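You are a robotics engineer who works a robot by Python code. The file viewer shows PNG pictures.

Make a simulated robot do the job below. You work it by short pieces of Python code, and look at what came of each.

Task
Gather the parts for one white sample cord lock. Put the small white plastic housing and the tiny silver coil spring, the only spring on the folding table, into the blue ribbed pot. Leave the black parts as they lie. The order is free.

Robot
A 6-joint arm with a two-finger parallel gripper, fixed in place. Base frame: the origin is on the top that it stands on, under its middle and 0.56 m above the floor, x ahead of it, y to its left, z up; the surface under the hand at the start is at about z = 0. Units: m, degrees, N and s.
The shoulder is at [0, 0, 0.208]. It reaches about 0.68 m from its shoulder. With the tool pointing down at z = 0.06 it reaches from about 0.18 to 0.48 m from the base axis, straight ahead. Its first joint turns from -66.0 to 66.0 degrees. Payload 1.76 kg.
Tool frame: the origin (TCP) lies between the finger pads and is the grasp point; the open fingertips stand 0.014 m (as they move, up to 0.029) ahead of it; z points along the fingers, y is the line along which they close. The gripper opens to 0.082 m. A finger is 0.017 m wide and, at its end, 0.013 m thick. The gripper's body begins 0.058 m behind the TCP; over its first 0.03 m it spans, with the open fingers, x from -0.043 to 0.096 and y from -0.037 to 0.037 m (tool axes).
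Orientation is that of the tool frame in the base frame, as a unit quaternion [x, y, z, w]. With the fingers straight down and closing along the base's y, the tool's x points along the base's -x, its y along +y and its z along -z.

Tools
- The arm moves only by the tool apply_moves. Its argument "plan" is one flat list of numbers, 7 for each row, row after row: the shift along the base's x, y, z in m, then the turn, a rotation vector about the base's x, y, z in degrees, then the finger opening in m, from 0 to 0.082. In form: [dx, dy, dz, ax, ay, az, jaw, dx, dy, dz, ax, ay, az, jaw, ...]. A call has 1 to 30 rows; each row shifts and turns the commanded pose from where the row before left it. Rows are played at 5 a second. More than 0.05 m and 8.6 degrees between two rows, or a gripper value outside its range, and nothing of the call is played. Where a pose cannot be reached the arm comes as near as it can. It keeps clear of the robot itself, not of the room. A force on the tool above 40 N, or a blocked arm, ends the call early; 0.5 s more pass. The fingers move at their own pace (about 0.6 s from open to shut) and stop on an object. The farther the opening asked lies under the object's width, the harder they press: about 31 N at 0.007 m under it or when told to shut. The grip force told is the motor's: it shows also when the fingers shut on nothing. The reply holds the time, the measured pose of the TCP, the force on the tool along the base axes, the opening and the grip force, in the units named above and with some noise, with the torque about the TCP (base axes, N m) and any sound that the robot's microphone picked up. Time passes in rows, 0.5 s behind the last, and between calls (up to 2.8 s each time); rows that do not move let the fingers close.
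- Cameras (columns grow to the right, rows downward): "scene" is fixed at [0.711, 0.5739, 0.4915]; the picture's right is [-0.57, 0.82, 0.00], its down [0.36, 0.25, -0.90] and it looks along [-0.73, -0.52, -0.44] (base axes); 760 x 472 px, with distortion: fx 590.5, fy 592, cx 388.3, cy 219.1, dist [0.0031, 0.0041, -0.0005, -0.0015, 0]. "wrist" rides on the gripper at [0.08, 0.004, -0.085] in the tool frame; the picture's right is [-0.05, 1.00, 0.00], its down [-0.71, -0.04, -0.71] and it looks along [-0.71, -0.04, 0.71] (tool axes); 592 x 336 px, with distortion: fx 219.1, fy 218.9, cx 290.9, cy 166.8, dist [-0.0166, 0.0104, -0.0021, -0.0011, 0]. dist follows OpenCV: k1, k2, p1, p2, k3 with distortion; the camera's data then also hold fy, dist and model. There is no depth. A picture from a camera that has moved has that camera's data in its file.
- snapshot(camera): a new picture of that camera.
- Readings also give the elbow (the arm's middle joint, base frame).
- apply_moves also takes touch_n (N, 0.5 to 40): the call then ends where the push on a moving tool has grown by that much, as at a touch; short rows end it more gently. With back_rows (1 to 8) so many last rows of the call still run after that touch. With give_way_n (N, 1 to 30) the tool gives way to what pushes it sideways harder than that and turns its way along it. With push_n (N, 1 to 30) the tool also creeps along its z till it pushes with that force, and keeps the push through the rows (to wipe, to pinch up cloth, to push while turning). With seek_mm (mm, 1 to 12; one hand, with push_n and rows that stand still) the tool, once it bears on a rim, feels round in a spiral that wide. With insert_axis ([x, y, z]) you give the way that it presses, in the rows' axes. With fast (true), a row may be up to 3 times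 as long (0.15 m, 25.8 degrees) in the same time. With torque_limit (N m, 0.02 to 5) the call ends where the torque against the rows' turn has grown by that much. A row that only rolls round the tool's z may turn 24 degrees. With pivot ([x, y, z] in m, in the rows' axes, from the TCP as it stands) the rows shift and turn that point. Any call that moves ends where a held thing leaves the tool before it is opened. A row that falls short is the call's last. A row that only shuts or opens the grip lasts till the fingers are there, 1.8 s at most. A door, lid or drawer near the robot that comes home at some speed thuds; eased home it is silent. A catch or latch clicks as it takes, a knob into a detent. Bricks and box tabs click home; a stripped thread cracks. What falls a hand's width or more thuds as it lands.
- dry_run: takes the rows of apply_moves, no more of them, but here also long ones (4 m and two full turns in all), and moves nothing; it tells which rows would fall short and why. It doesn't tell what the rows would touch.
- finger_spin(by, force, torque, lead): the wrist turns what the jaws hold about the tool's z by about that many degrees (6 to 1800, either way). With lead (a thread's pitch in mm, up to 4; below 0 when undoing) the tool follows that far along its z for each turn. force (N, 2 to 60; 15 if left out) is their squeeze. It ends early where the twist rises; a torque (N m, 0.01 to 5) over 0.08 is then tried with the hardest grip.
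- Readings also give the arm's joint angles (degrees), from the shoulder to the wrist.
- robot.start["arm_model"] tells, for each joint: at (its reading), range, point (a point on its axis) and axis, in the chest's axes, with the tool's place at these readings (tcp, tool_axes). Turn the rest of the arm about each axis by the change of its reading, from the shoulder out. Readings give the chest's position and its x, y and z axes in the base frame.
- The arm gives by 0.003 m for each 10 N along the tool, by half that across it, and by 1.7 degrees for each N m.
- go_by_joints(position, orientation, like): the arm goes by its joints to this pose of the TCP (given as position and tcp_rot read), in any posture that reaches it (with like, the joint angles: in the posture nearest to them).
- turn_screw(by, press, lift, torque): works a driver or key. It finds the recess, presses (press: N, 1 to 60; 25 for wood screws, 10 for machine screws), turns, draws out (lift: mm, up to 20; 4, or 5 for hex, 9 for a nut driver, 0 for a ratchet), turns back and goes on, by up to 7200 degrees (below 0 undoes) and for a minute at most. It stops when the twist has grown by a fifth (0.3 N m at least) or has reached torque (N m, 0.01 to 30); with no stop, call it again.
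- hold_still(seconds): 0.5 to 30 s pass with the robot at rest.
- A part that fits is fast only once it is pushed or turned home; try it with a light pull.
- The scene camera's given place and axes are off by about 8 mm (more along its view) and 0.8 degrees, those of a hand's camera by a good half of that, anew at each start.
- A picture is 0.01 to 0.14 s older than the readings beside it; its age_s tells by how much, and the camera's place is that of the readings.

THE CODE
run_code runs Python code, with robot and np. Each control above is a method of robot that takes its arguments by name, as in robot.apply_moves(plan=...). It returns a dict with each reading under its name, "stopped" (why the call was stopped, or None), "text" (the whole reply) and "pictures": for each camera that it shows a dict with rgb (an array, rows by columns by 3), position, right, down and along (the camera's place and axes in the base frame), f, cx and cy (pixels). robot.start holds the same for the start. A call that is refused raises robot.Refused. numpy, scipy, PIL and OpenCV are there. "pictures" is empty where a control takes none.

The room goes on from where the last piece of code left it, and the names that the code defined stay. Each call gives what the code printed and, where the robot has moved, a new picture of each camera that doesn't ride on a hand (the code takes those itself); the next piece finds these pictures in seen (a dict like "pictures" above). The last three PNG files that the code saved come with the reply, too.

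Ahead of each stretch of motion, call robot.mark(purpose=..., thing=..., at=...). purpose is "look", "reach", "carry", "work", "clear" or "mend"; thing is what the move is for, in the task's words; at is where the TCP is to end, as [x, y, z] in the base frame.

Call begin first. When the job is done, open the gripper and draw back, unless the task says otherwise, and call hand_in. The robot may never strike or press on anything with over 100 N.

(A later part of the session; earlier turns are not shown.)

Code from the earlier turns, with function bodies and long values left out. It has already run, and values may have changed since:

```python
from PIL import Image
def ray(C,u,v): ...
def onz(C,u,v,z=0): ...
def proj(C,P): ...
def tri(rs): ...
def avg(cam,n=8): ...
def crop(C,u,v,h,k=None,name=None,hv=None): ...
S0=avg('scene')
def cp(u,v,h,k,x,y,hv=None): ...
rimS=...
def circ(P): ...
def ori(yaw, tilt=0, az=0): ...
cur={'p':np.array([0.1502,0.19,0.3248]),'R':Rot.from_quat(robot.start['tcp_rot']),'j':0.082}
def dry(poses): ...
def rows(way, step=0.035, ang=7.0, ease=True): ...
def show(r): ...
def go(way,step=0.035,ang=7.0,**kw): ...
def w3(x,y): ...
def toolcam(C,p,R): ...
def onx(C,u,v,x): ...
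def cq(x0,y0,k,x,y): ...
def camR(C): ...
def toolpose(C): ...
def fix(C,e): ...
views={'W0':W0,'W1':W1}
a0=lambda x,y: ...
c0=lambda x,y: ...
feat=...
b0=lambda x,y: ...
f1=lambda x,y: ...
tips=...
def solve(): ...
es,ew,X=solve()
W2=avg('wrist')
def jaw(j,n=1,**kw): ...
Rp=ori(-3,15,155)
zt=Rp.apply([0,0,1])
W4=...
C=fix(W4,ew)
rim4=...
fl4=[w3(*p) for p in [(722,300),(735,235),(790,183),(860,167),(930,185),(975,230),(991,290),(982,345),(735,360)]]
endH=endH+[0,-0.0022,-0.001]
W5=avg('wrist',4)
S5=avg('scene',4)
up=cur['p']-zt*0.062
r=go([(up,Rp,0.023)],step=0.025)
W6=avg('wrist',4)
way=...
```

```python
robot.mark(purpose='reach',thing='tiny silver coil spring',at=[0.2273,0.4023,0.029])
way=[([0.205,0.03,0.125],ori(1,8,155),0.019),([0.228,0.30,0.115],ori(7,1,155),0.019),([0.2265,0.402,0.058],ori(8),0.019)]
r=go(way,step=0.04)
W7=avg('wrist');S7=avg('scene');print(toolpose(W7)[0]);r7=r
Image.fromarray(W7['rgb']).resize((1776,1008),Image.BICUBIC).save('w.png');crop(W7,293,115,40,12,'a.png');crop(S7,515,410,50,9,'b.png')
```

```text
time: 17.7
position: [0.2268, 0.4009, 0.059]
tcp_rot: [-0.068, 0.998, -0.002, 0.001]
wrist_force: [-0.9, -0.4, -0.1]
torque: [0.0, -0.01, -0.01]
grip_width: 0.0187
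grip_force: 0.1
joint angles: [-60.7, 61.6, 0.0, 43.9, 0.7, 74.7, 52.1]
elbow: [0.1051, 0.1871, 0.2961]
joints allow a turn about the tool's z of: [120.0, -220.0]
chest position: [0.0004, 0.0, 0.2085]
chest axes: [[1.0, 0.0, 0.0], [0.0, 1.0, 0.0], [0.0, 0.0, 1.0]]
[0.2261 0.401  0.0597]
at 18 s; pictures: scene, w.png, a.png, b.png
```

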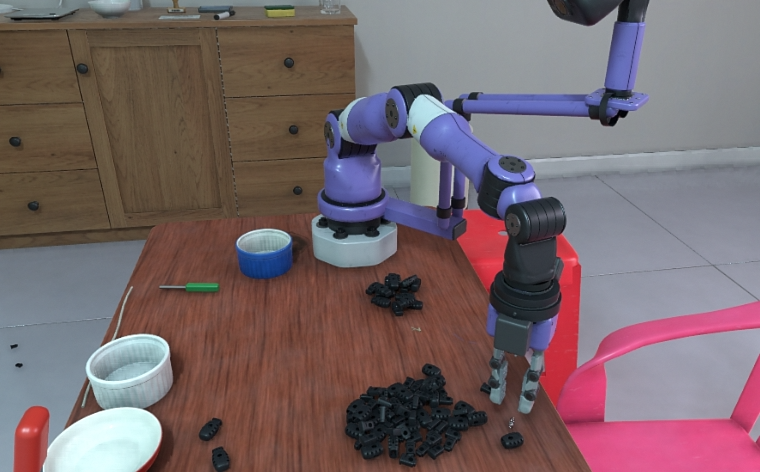

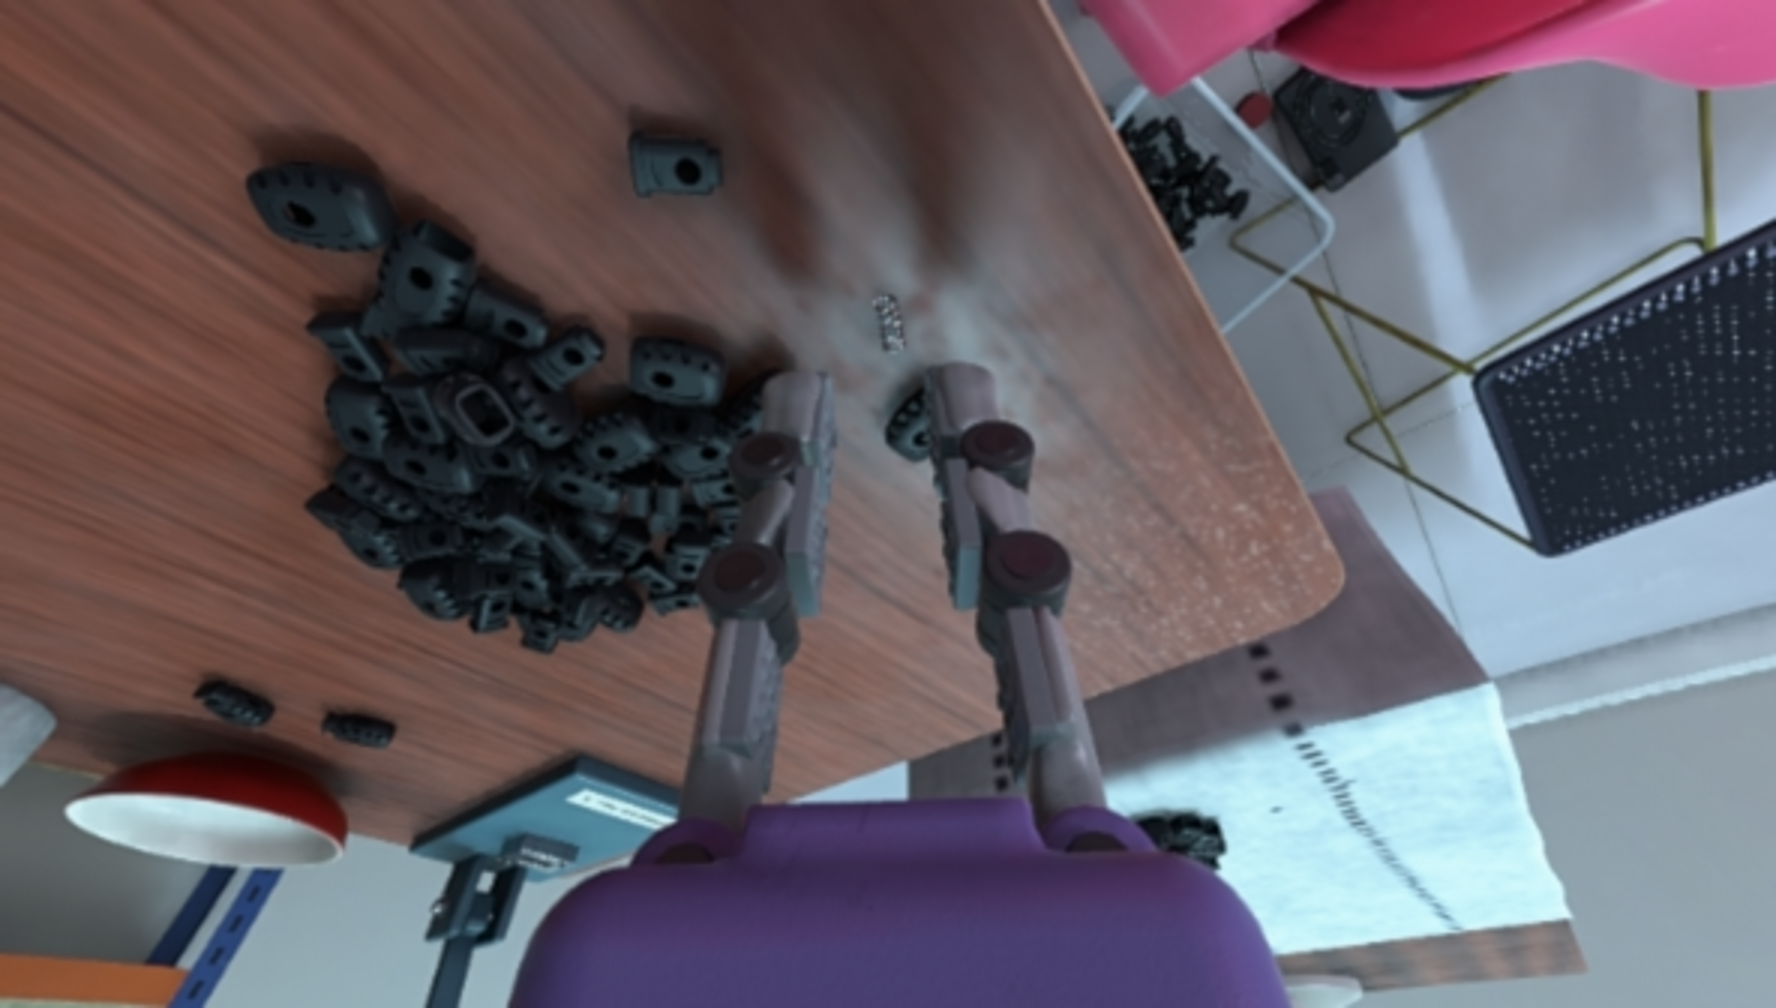

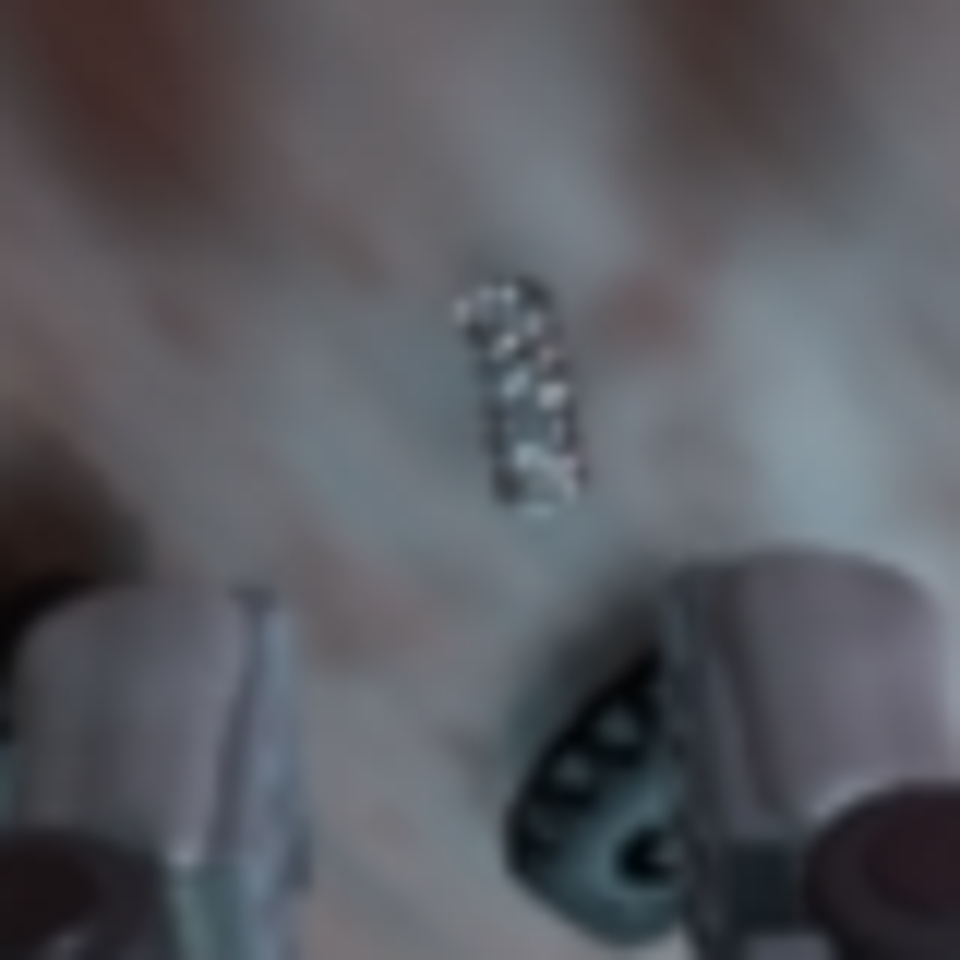

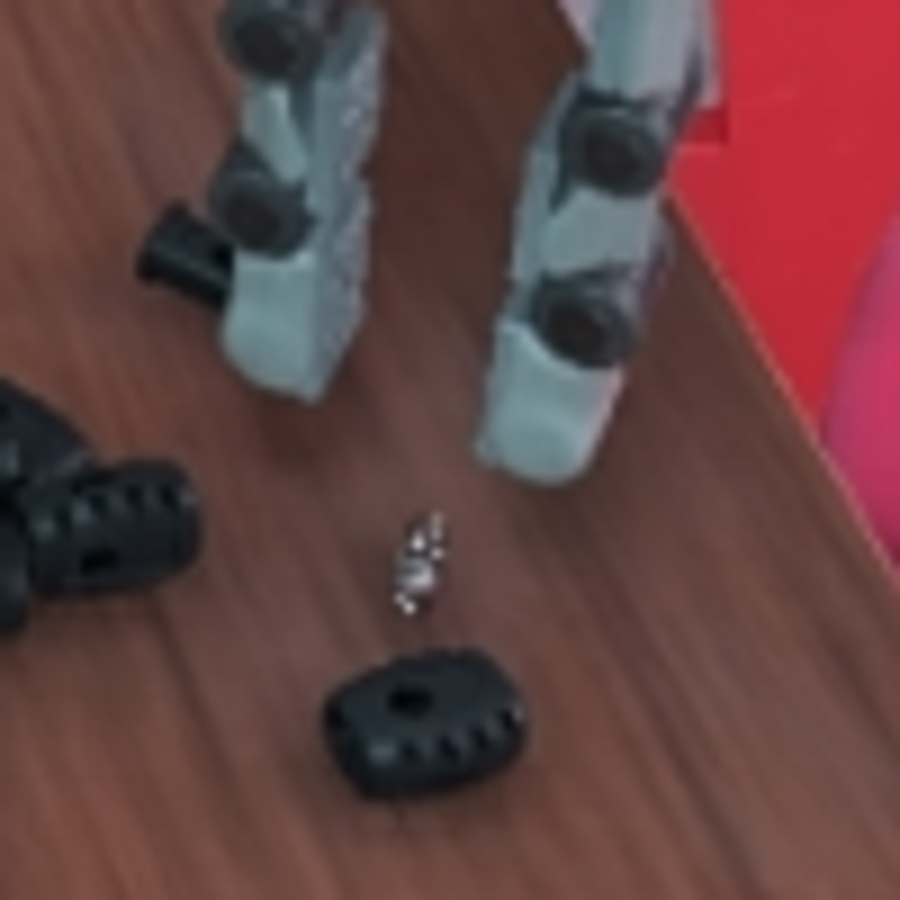

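```python
views.update(W2=W2,W7=W7,W4=W4)
g7=lambda x,y:cp(293,115,40,12,x,y); s7=lambda x,y:cp(515,410,50,9,x,y)
feat['hole'][2]['W2']=f1(558,548);feat['hous'][2]['W2']=f1(559,536)
feat['spring'][2]['W7']=g7(524,396);feat['plhole'][2]['W7']=w3(687,172);feat['blkhole'][2]['W7']=g7(660,856)
feat['b1'][2]['W7']=w3(235,704);feat['b2'][2]['W7']=w3(360,730);feat['b1'][2]['W4']=w3(1339,802);feat['b2'][2]['W4']=w3(1404,814)
tips+=[('W7','S',0.0187,2,-1,-1,s7(318,404)),('W7','S',0.0187,2,1,-1,s7(361,325)),('W7','S',0.0187,2,-1,1,s7(475,460)),
 ('W7','W',0.0187,2,1,-1,g7(288,595)),('W7','W',0.0187,2,1,1,g7(668,575))]
es,ew,X=solve()
C=fix(W7,ew)
a=onz(C,*g7(503,288),0.0025);b=onz(C,*g7(544,505),0.0025)
print(a,b,(a+b)/2,np.linalg.norm(a-b),np.degrees(np.arctan2(*(b-a)[1::-1])),'dia',np.linalg.norm(onz(C,*g7(482,430),0.0025)-onz(C,*g7(580,415),0.0025)))
print('blk edge',[onz(C,*g7(*p),0.003) for p in [(505,850),(545,750),(650,650)]])
print(toolpose(W7)[1].as_matrix())
```

```text
cost 14.770721255686 153 max 1.6606877231519521
es [ 0.0039  0.0002  0.0013  0.0086 -0.0048 -0.008 ] ew [-0.0019 -0.0048  0.0013 -0.0063  0.0072  0.0093] tz [0.014  0.0278 0.0286] 0.008337116545592325
hole [0.2657 0.1445 0.0092]
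hous [0.2676 0.1427 0.0048]
b1 [0.4274 0.1412 0.0041]
b2 [0.4481 0.1828 0.0045]
green [ 0.2471 -0.0977  0.0045]
tip [ 0.2853 -0.1504  0.0056]
blkhole [0.2525 0.4142 0.0095]
spring [0.2244 0.4029 0.0023]
plhole [0.1927 0.3603 0.0062]
[0.2175 0.4015 0.0025] [0.2315 0.4053 0.0025] [0.2245 0.4034 0.0025] 0.014519540420197177 15.321943494458385 dia 0.0058612592665218295
blk edge [array([0.2583, 0.4055, 0.003 ]), array([0.2496, 0.4073, 0.003 ]), array([0.2412, 0.4131, 0.003 ])]
[[-0.9905 -0.1376  0.0019]
 [-0.1376  0.9905 -0.0033]
 [-0.0015 -0.0035 -1.    ]]
at 18 s; pictures: none, as the robot has not moved
```

```python
robot.mark(purpose='reach',thing='tiny silver coil spring',at=[0.2243,0.4032,0.0287])
xy=cur['p'][:2]+[-0.0022,0.0017]
pl=rows([([*xy,0.038],ori(15),0.019),([*xy,0.0305],ori(15),0.019)],step=0.006,ease=False)
pl=np.vstack([pl]+[[0,0,-0.001,0,0,0,0.019]]*4)
r=robot.apply_moves(plan=[float(x) for x in pl.ravel()],touch_n=2.0);show(r)
cur['p']=np.array([*xy,r['position'][2] if r['stopped'] else 0.0265]);cur['R']=ori(15)
W8=avg('wrist');S8=avg('scene');print(toolpose(W8)[0])
crop(W8,293,130,40,12,'a.png');crop(S8,515,410,50,9,'b.png')
```

```text
time: 20.3
position: [0.2266, 0.4036, 0.0286]
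tcp_rot: [-0.128, 0.992, -0.002, 0.0]
wrist_force: [0.9, -0.8, 0.2]
torque: [0.0, -0.01, 0.01]
grip_width: 0.0187
grip_force: 0.1
joint angles: [-60.9, 65.0, 0.0, 44.5, 0.6, 70.7, 45.6]
elbow: [0.1076, 0.1951, 0.2845]
joints allow a turn about the tool's z of: [120.0, -210.0]
chest position: [0.0004, 0.0, 0.2085]
chest axes: [[1.0, 0.0, 0.0], [0.0, 1.0, 0.0], [0.0, 0.0, 1.0]]
stopped in row 9: the force on the tool changed by as much as was asked; the commanded pose now lies on the row's line, as far along as the tool got
[0.2258 0.4024 0.0274]
at 20 s; pictures: scene, a.png, b.png
```

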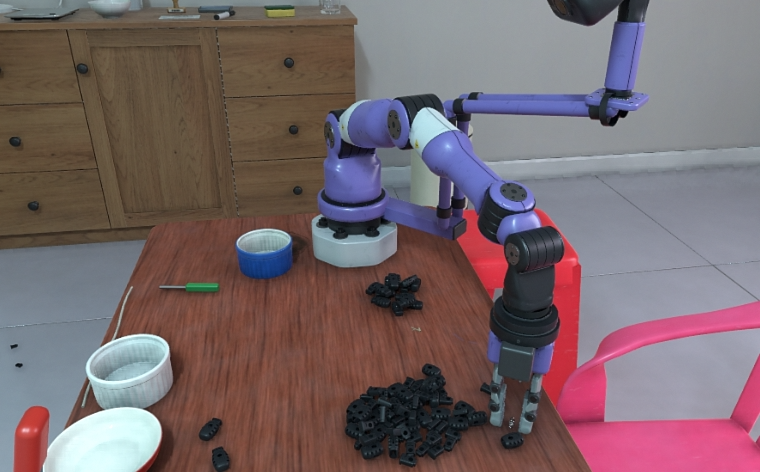

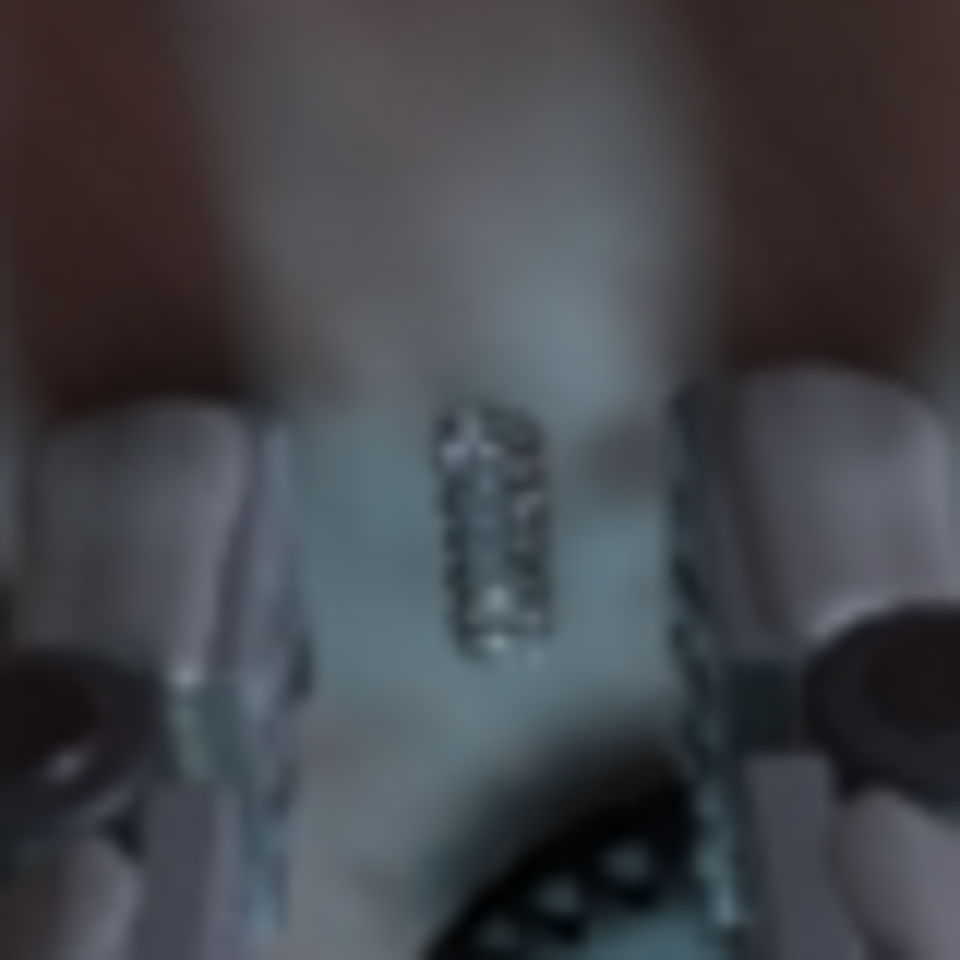

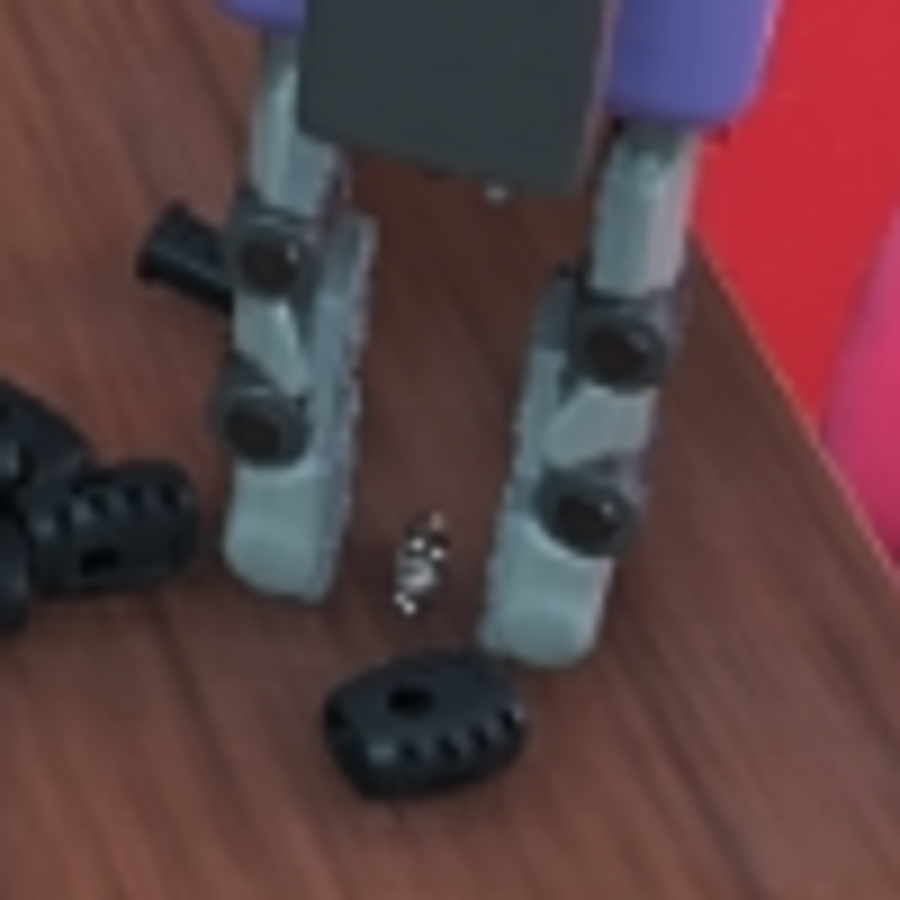

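```python
r=jaw(0.001)
W9=avg('wrist');S9=avg('scene');print(toolpose(W9)[0])
crop(W9,293,130,40,12,'a.png');crop(S9,515,410,50,9,'b.png')
Rs=ori(0,11,155);zs=Rs.apply([0,0,1])
hz=onz(fix(W6,ew),*cp(293,115,90,5,455,265,80),0.013);print('housing',hz,onz(fix(W6,ew),*cp(293,115,90,5,460,337,80),0.013))
for z in [0.043,0.045,0.047]: print(z,circ([onz(fix(W4,ew),*p,z) for p in rim4]),circ([onz(fix(S0,es),*p,z) for p in rimS]))
```

```text
time: 21.1
position: [0.2266, 0.4036, 0.0286]
tcp_rot: [-0.128, 0.992, -0.002, 0.0]
wrist_force: [0.2, 0.3, 0.0]
mean force: [-0.1, -0.36, 0.01]
torque: [0.01, -0.02, 0.0]
grip_width: 0.0053
grip_force: 28.9
joint angles: [-60.9, 65.0, 0.0, 44.5, 0.6, 70.7, 45.6]
elbow: [0.1076, 0.1951, 0.2845]
joints allow a turn about the tool's z of: [120.0, -210.0]
chest position: [0.0004, 0.0, 0.2085]
chest axes: [[1.0, 0.0, 0.0], [0.0, 1.0, 0.0], [0.0, 0.0, 1.0]]
[0.2258 0.4024 0.0274]
housing [ 0.1261 -0.0715  0.013 ] [ 0.1376 -0.072   0.013 ]
0.043 (array([ 0.1381, -0.0759]), np.float64(0.04316262324497036), np.float64(0.00023395168423414554)) (array([ 0.1346, -0.0775]), np.float64(0.04267100517955964), np.float64(0.0004734677124063214))
0.045 (array([ 0.1374, -0.076 ]), np.float64(0.04257877387708063), np.float64(0.000230787081791394)) (array([ 0.1372, -0.0745]), np.float64(0.04248040614185032), np.float64(0.0004713528690837427))
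0.047 (array([ 0.1367, -0.0761]), np.float64(0.041994924509191504), np.float64(0.0002276224793486427)) (array([ 0.1397, -0.0716]), np.float64(0.04228980710414016), np.float64(0.0004692380257611774))
at 21 s; pictures: scene, a.png, b.png
```

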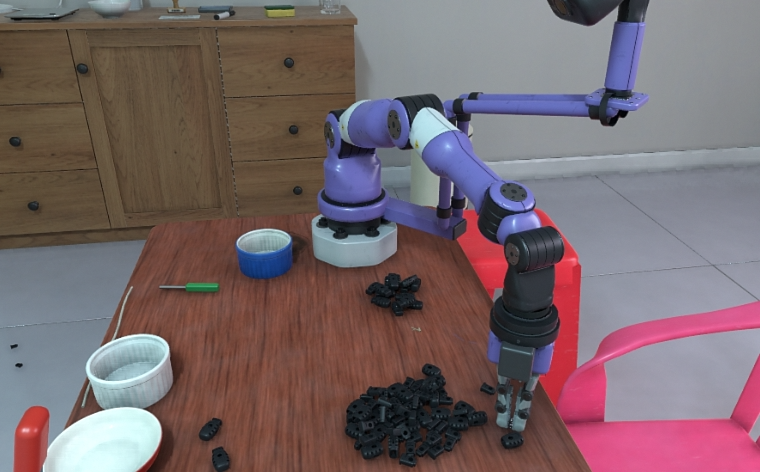

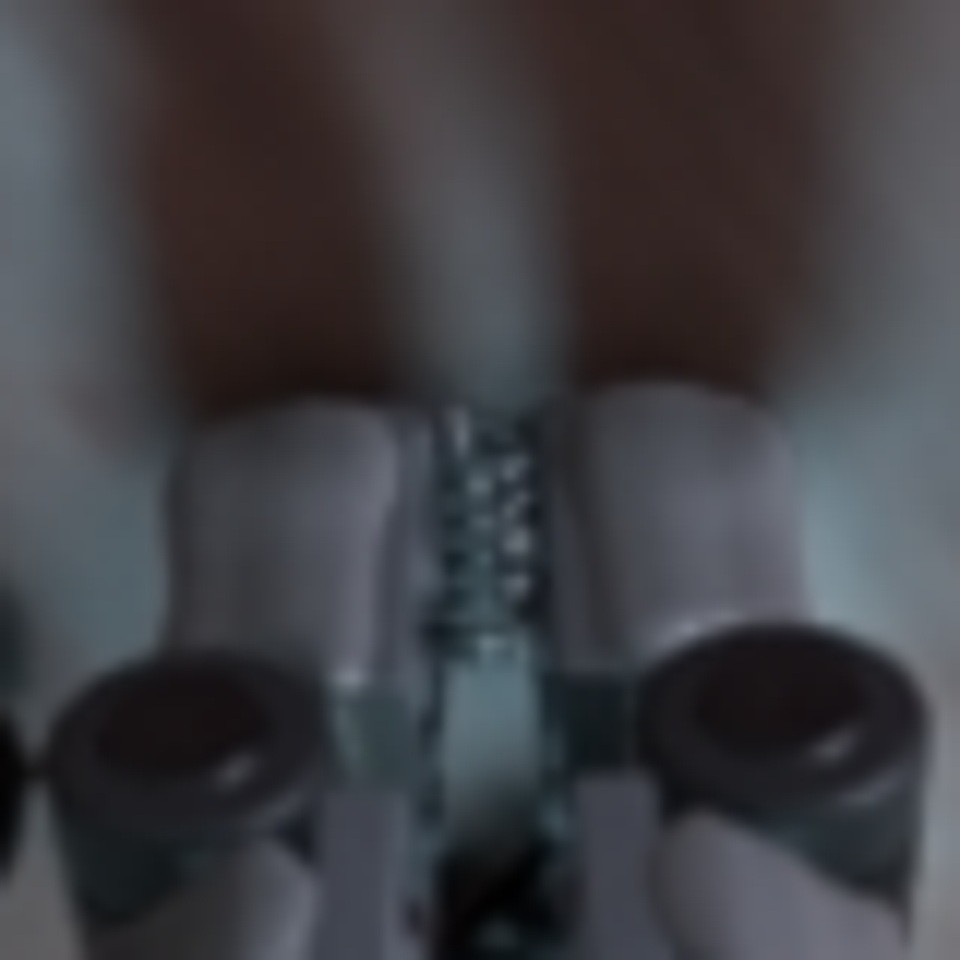

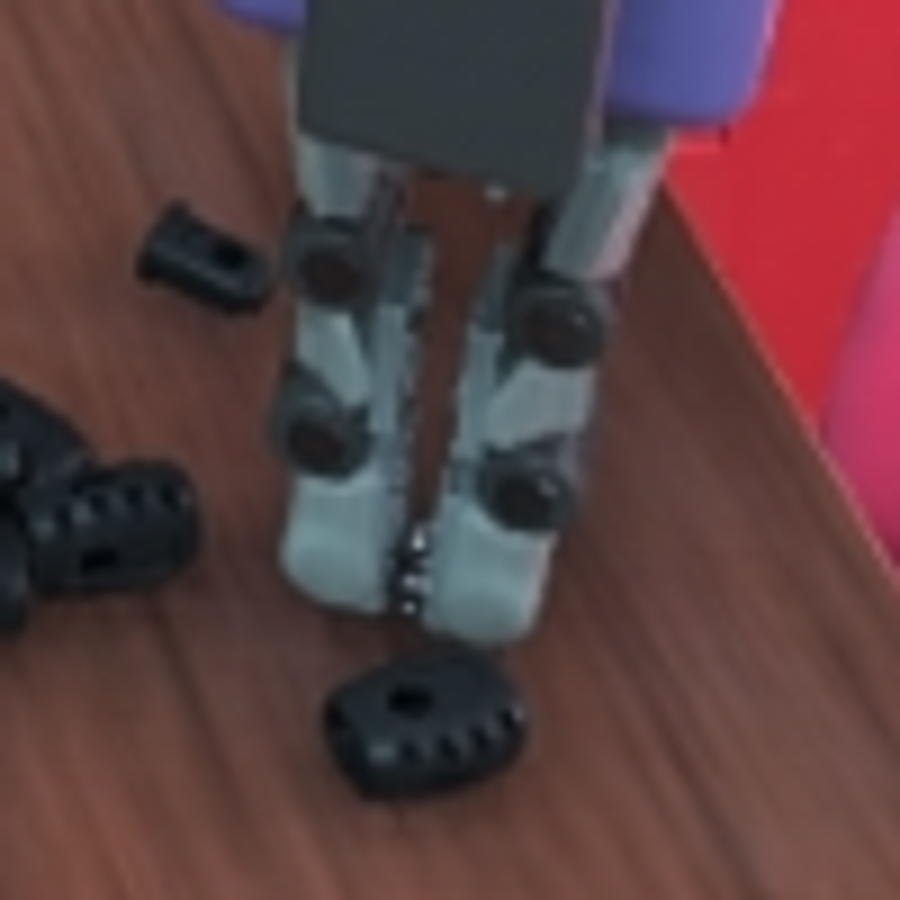

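```python
Rs=ori(0,7.5,158);zs=Rs.apply([0,0,1])
tipS=np.array([0.1495,-0.075,0.010]);endS=tipS-zs*0.028;overS=endS-zs*0.055
cur['p']=np.array([0.2255,0.4037,0.0286])
way=[([0.223,0.398,0.06],ori(15),0.001),([0.203,0.30,0.105],ori(12,1,158),0.001),([0.203,0.04,0.115],ori(4,6,158),0.001),(overS-zs*0.012+[0.003,0.008,0],Rs,0.001),(overS,Rs,0.001)]
d=robot.dry_run(plan=[float(x) for x in rows(way+[(endS+zs*0.003,Rs,0.001)],step=0.04).ravel()])['text'];print(d,endS,len(rows(way,step=0.032)))
if 'every row' in d:
    robot.mark(purpose='carry',thing='tiny silver coil spring',at=[float(x) for x in endS])
    r=go(way,step=0.032)
    W10=avg('wrist');S10=avg('scene',4);print(toolpose(W10)[0])
    crop(W10,293,115,90,5,'a.png',80);crop(S10,290,210,90,5,'b.png');crop(S10,515,410,50,9,'c.png')
```

```text
every row is in reach [ 0.1529 -0.0764  0.0378] 21
time: 25.7
position: [0.1598, -0.0802, 0.0948]
tcp_rot: [0.001, 0.998, 0.024, -0.06]
wrist_force: [0.2, 0.9, -0.2]
torque: [-0.02, -0.03, 0.0]
grip_width: 0.0053
grip_force: 29.3
joint angles: [26.0, -4.6, 0.0, 138.1, 0.9, 53.8, -26.6]
elbow: [0.005, -0.0047, 0.4434]
joints allow a turn about the tool's z of: [190.0, -140.0]
chest position: [0.0004, 0.0, 0.2085]
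chest axes: [[1.0, 0.0, 0.0], [0.0, 1.0, 0.0], [0.0, 0.0, 1.0]]
[ 0.1593 -0.081   0.0937]
at 26 s; pictures: scene, a.png, b.png, c.png
```

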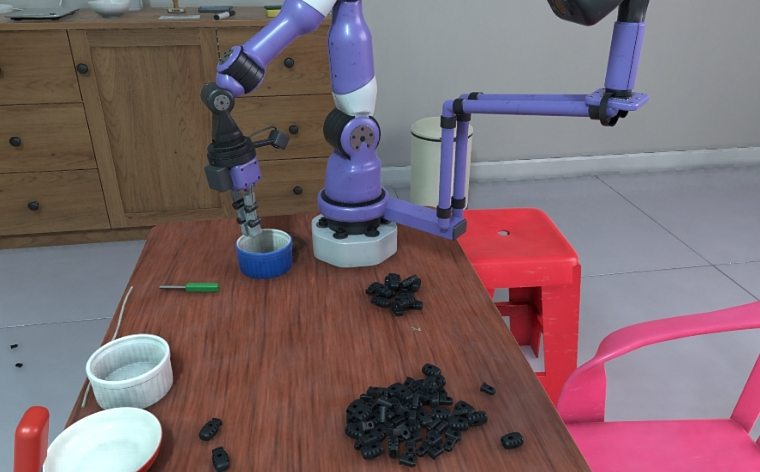

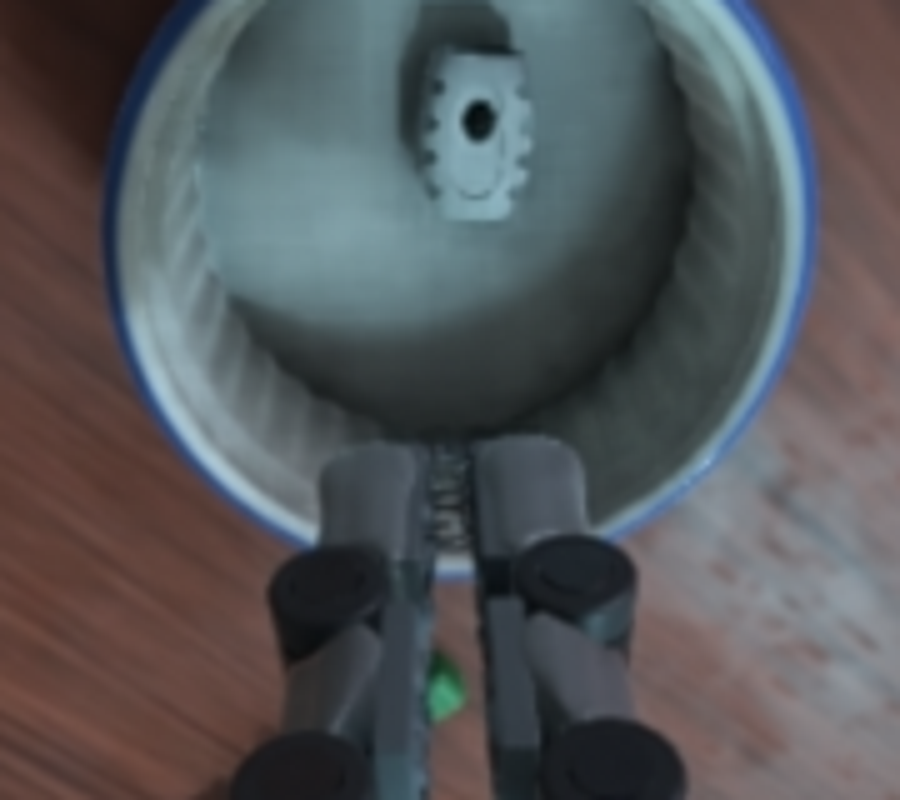

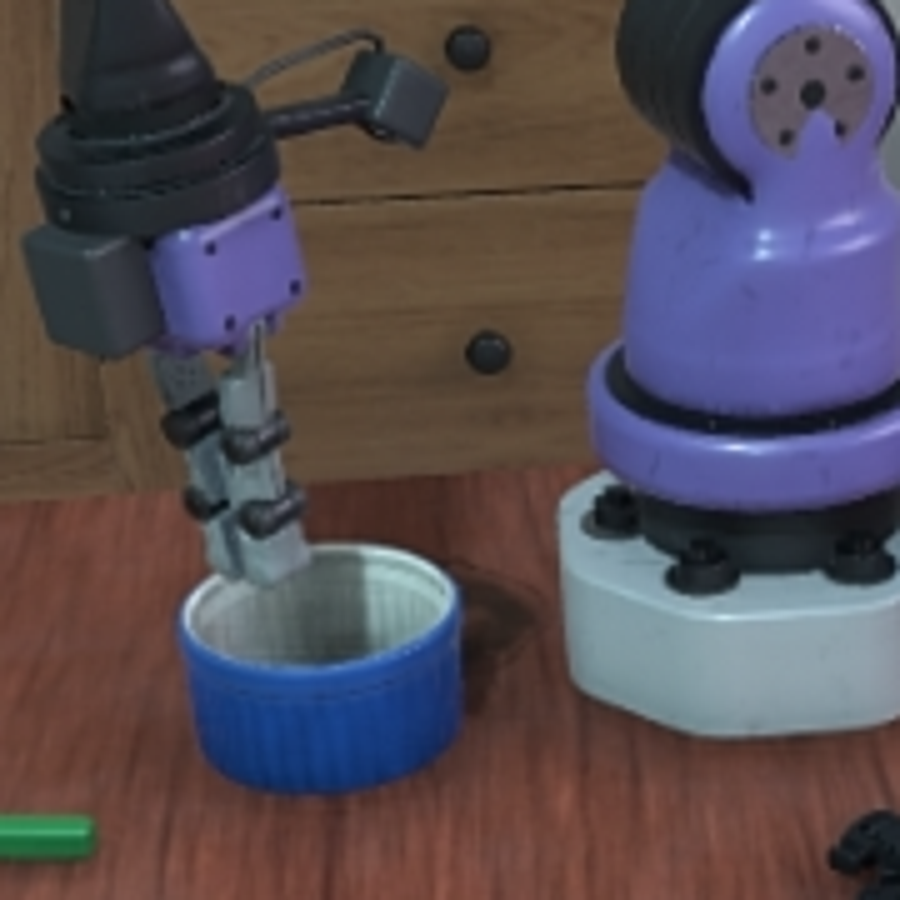

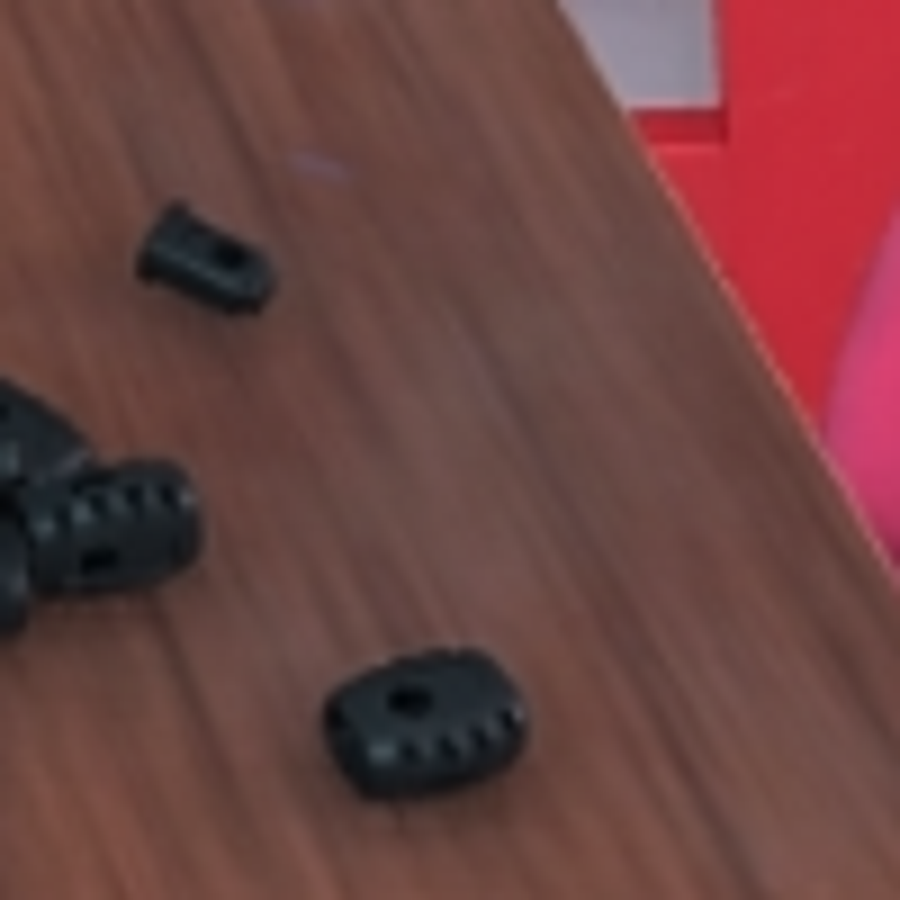

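```python
robot.mark(purpose='carry',thing='tiny silver coil spring',at=[float(x) for x in endS])
r=go([(endS+[0,0.001,-0.002],Rs,0.001)],step=0.012,touch_n=2.5)
W11=avg('wrist');print(toolpose(W11)[0])
crop(W11,293,140,100,5,'a.png',90)
```

```text
time: 28.8
position: [0.1526, -0.0757, 0.037]
tcp_rot: [0.0, 0.998, 0.024, -0.06]
wrist_force: [0.3, 0.5, -0.1]
torque: [0.04, -0.01, 0.01]
grip_width: 0.0053
grip_force: 29.7
joint angles: [25.7, 6.4, 0.0, 143.8, 0.6, 37.1, -26.0]
elbow: [0.0433, -0.0226, 0.4316]
joints allow a turn about the tool's z of: [190.0, -140.0]
chest position: [0.0004, 0.0, 0.2085]
chest axes: [[1.0, 0.0, 0.0], [0.0, 1.0, 0.0], [0.0, 0.0, 1.0]]
stopped in row 6: the force on the tool changed by as much as was asked; the commanded pose now lies on the row's line, as far along as the tool got
[ 0.1523 -0.0761  0.0366]
at 29 s; pictures: scene, a.png
```

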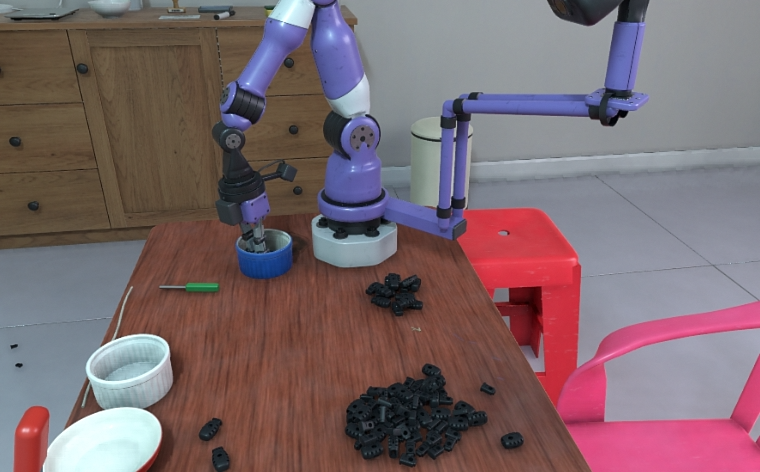

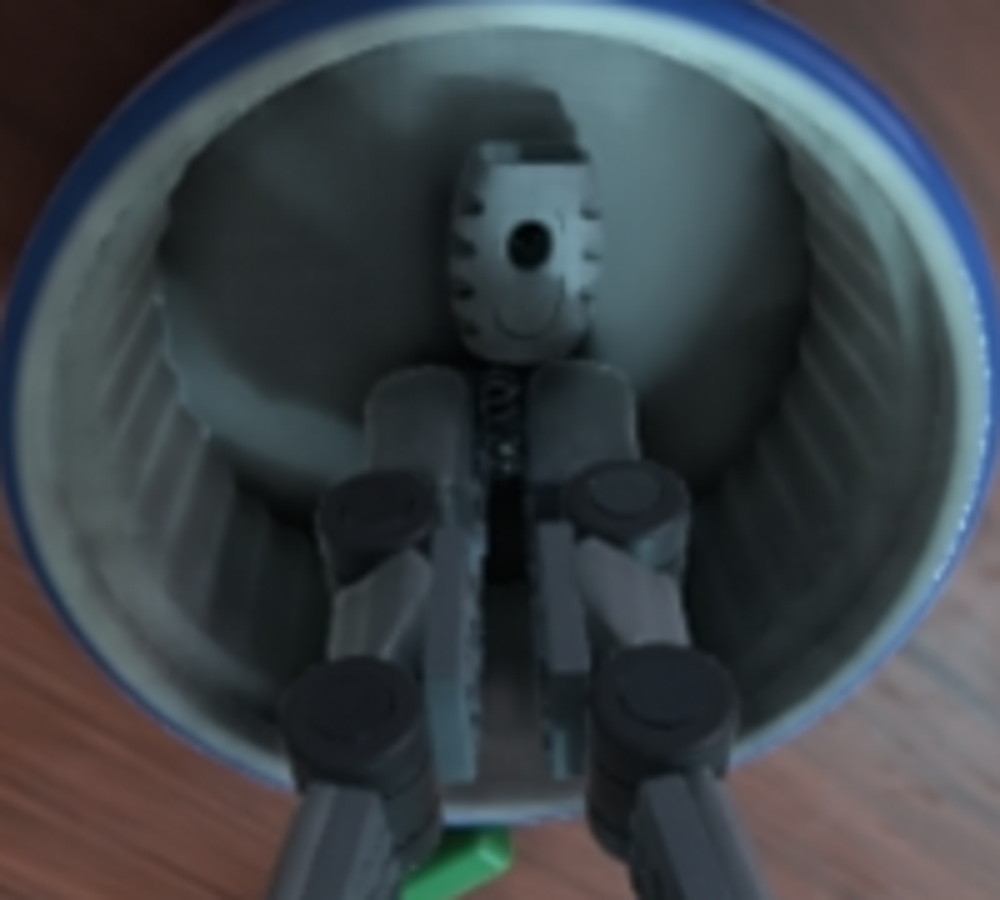

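```python
cur['R']=Rs
fin=np.array([0.170,-0.081,0.15])
robot.mark(purpose='clear',thing='tiny silver coil spring',at=[float(x) for x in fin])
r=robot.apply_moves(plan=[0,0,0.0007,0,0,0,0.0125, 0,0,0,0,0,0,0.0125]);show(r);cur['j']=0.0125
W12=avg('wrist');crop(W12,293,140,60,8,'a.png')
```

```text
time: 29.8
position: [0.1531, -0.0762, 0.0377]
tcp_rot: [0.0, 0.998, 0.024, -0.06]
wrist_force: [0.4, -0.4, -0.4]
torque: [0.01, 0.01, 0.01]
grip_width: 0.012
grip_force: 0.1
joint angles: [25.7, 6.2, 0.0, 143.8, 0.6, 37.4, -26.0]
elbow: [0.0469, -0.023, 0.4319]
joints allow a turn about the tool's z of: [190.0, -140.0]
chest position: [0.0004, 0.0, 0.2085]
chest axes: [[1.0, 0.0, 0.0], [0.0, 1.0, 0.0], [0.0, 0.0, 1.0]]
at 30 s; pictures: scene, a.png
```

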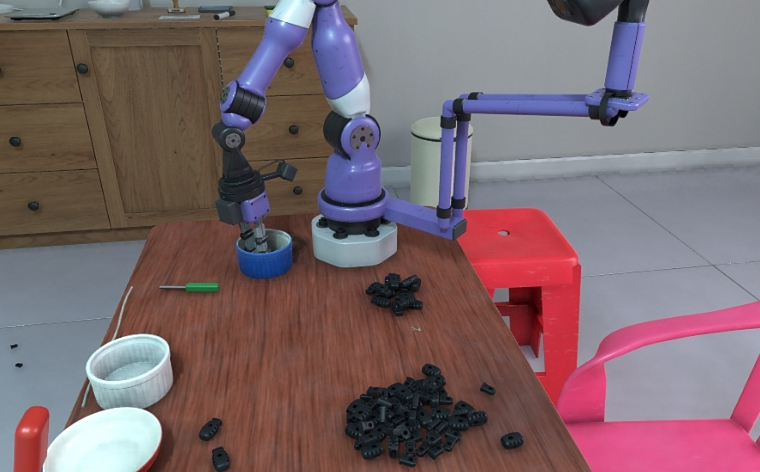

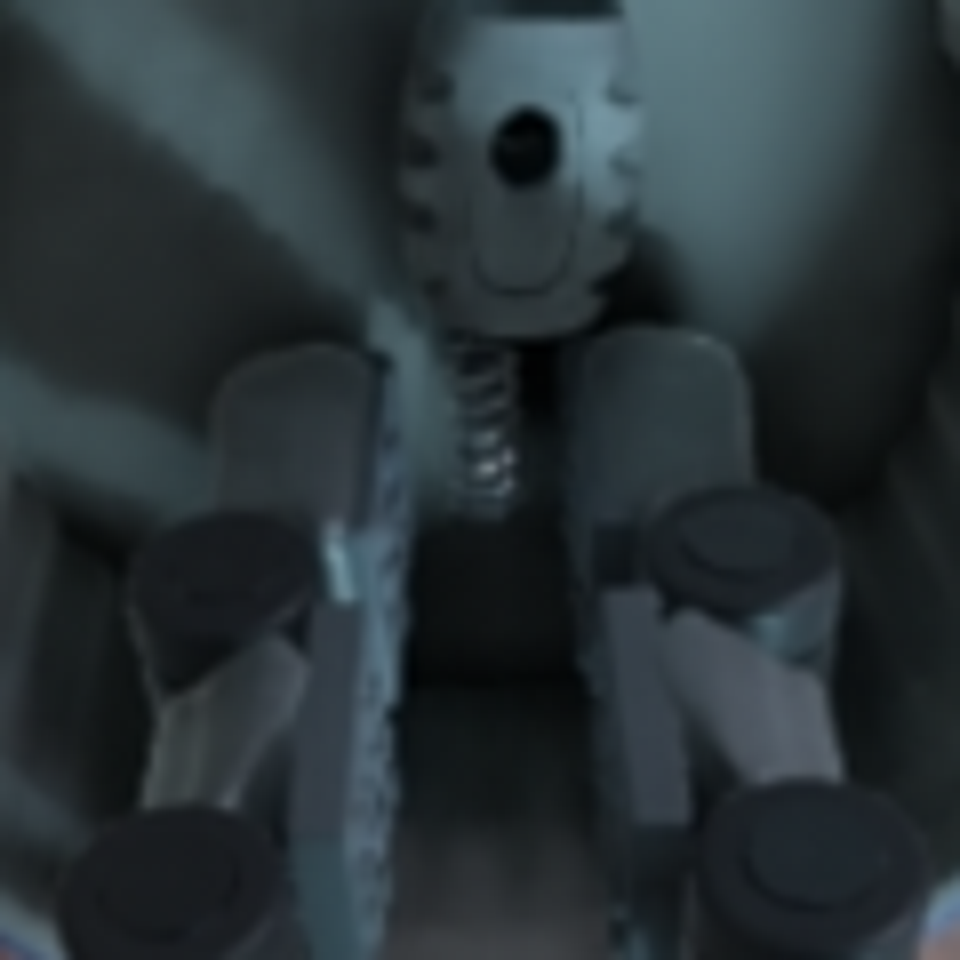

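```python
fin=np.array([0.160,-0.078,0.18])
robot.mark(purpose='clear',thing='blue ribbed pot',at=[float(x) for x in fin])
r=go([([0.157,-0.077,0.115],Rs,0.0125),(fin,Rs,0.082)],step=0.025)
W13=avg('wrist');S13=avg('scene')
crop(W13,290,50,55,9,'a.png',50)
d=np.abs(S13['rgb'].astype(int)-S0['rgb'].astype(int)).sum(2)
Image.fromarray(np.clip(d*2,0,255).astype(np.uint8)).resize((1520,944)).save('b.png')
```

```text
time: 31.8
position: [0.1596, -0.0778, 0.1808]
tcp_rot: [0.001, 0.998, 0.025, -0.061]
wrist_force: [0.8, -0.2, -0.2]
torque: [0.01, -0.03, -0.03]
grip_width: 0.0818
grip_force: 0.1
joint angles: [25.4, -15.9, 0.0, 126.1, 1.5, 77.3, -26.7]
elbow: [-0.0355, 0.0154, 0.4364]
joints allow a turn about the tool's z of: [200.0, -140.0]
chest position: [0.0004, 0.0, 0.2085]
chest axes: [[1.0, 0.0, 0.0], [0.0, 1.0, 0.0], [0.0, 0.0, 1.0]]
at 32 s; pictures: scene, a.png, b.png
```

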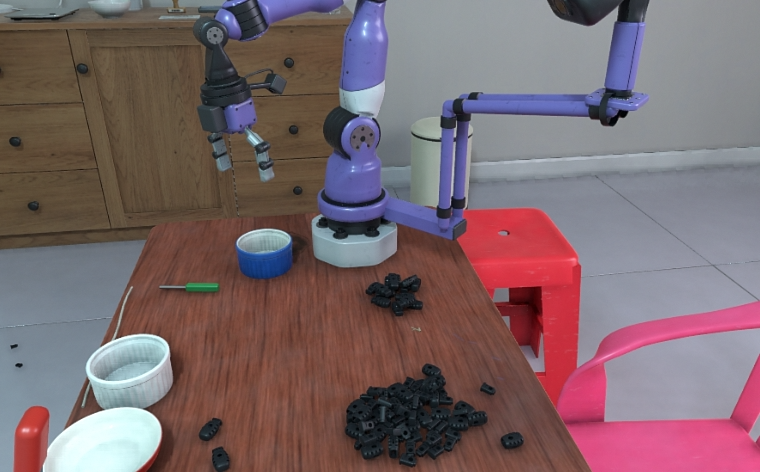

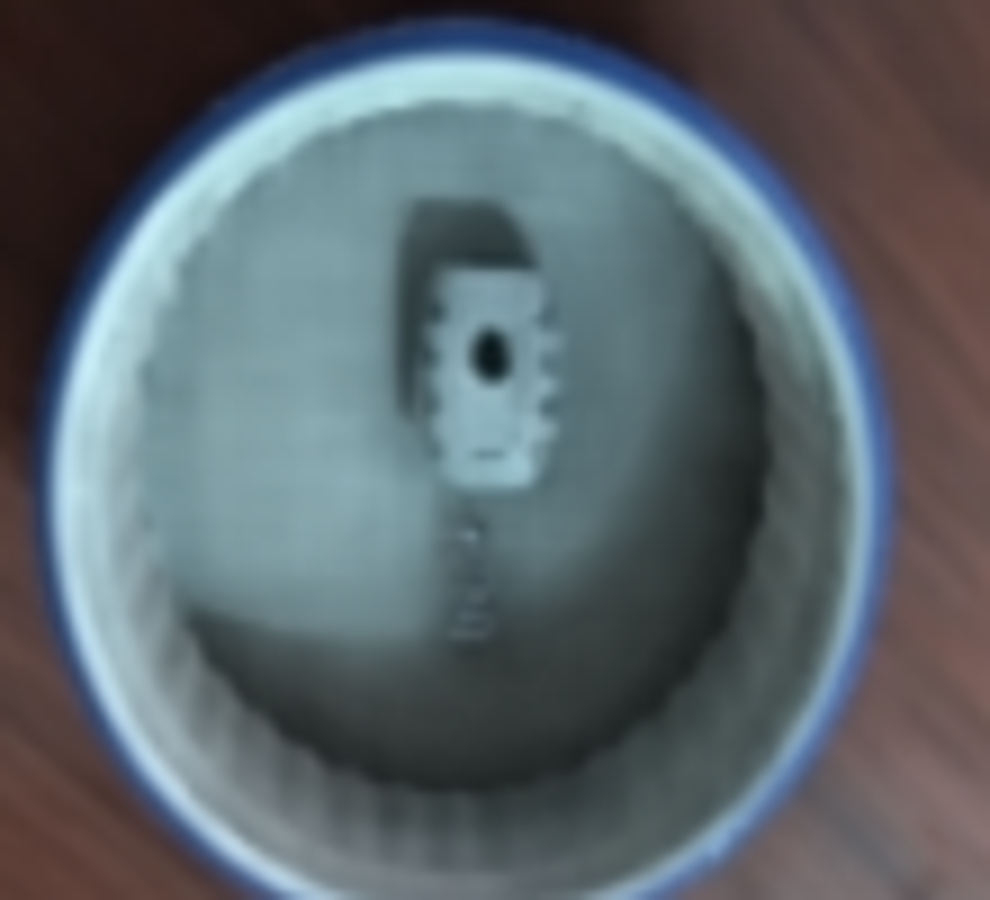

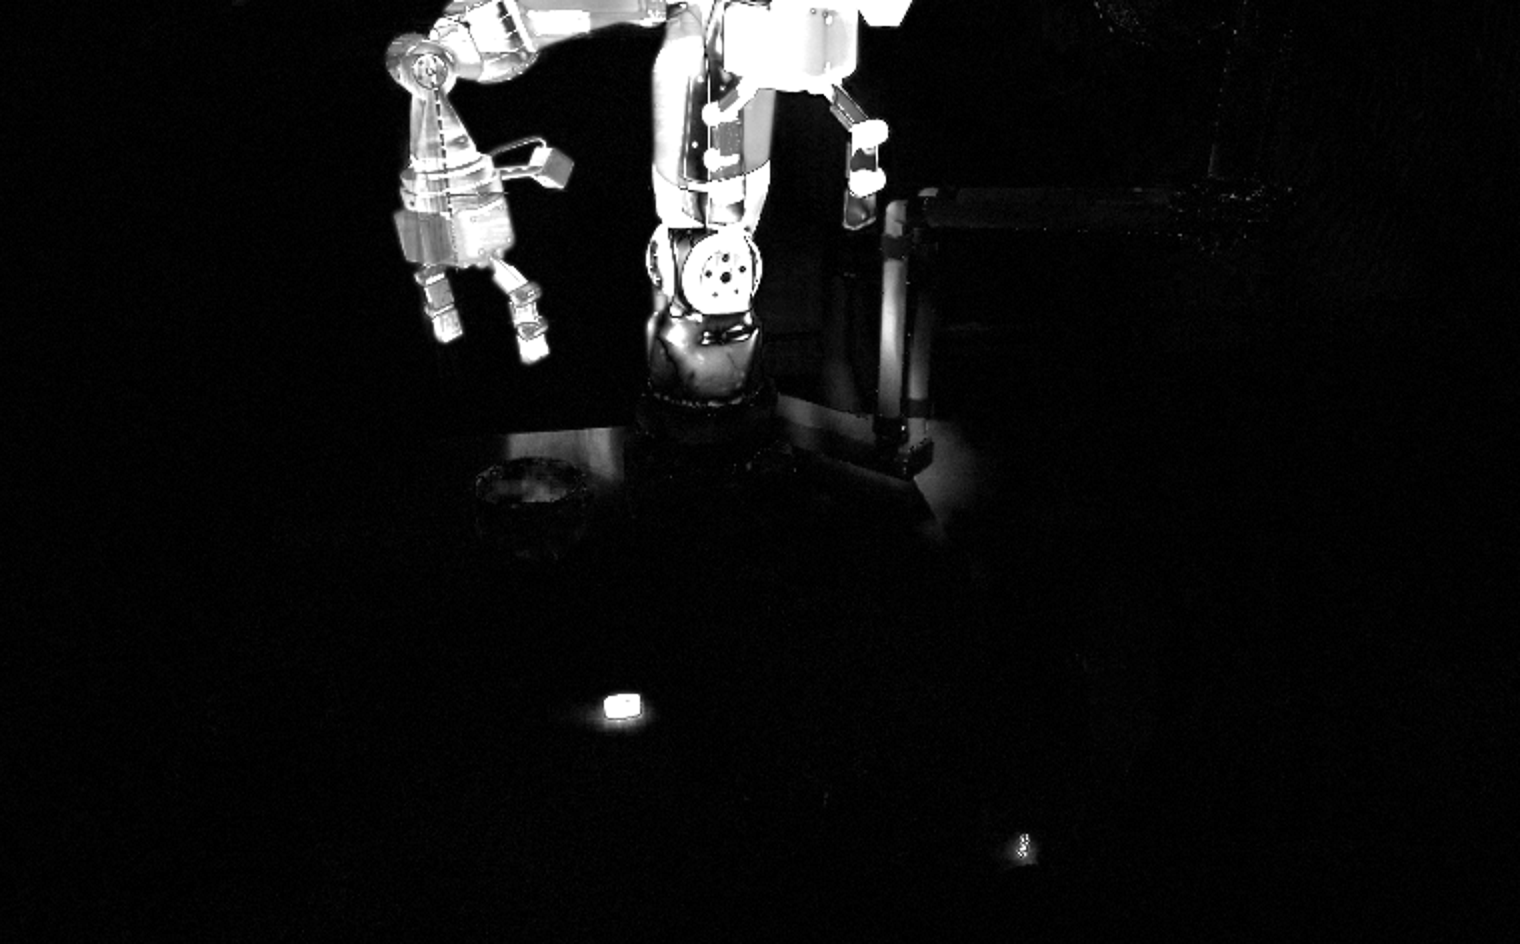

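Request:
hand_in()

```text
Handed in.
```

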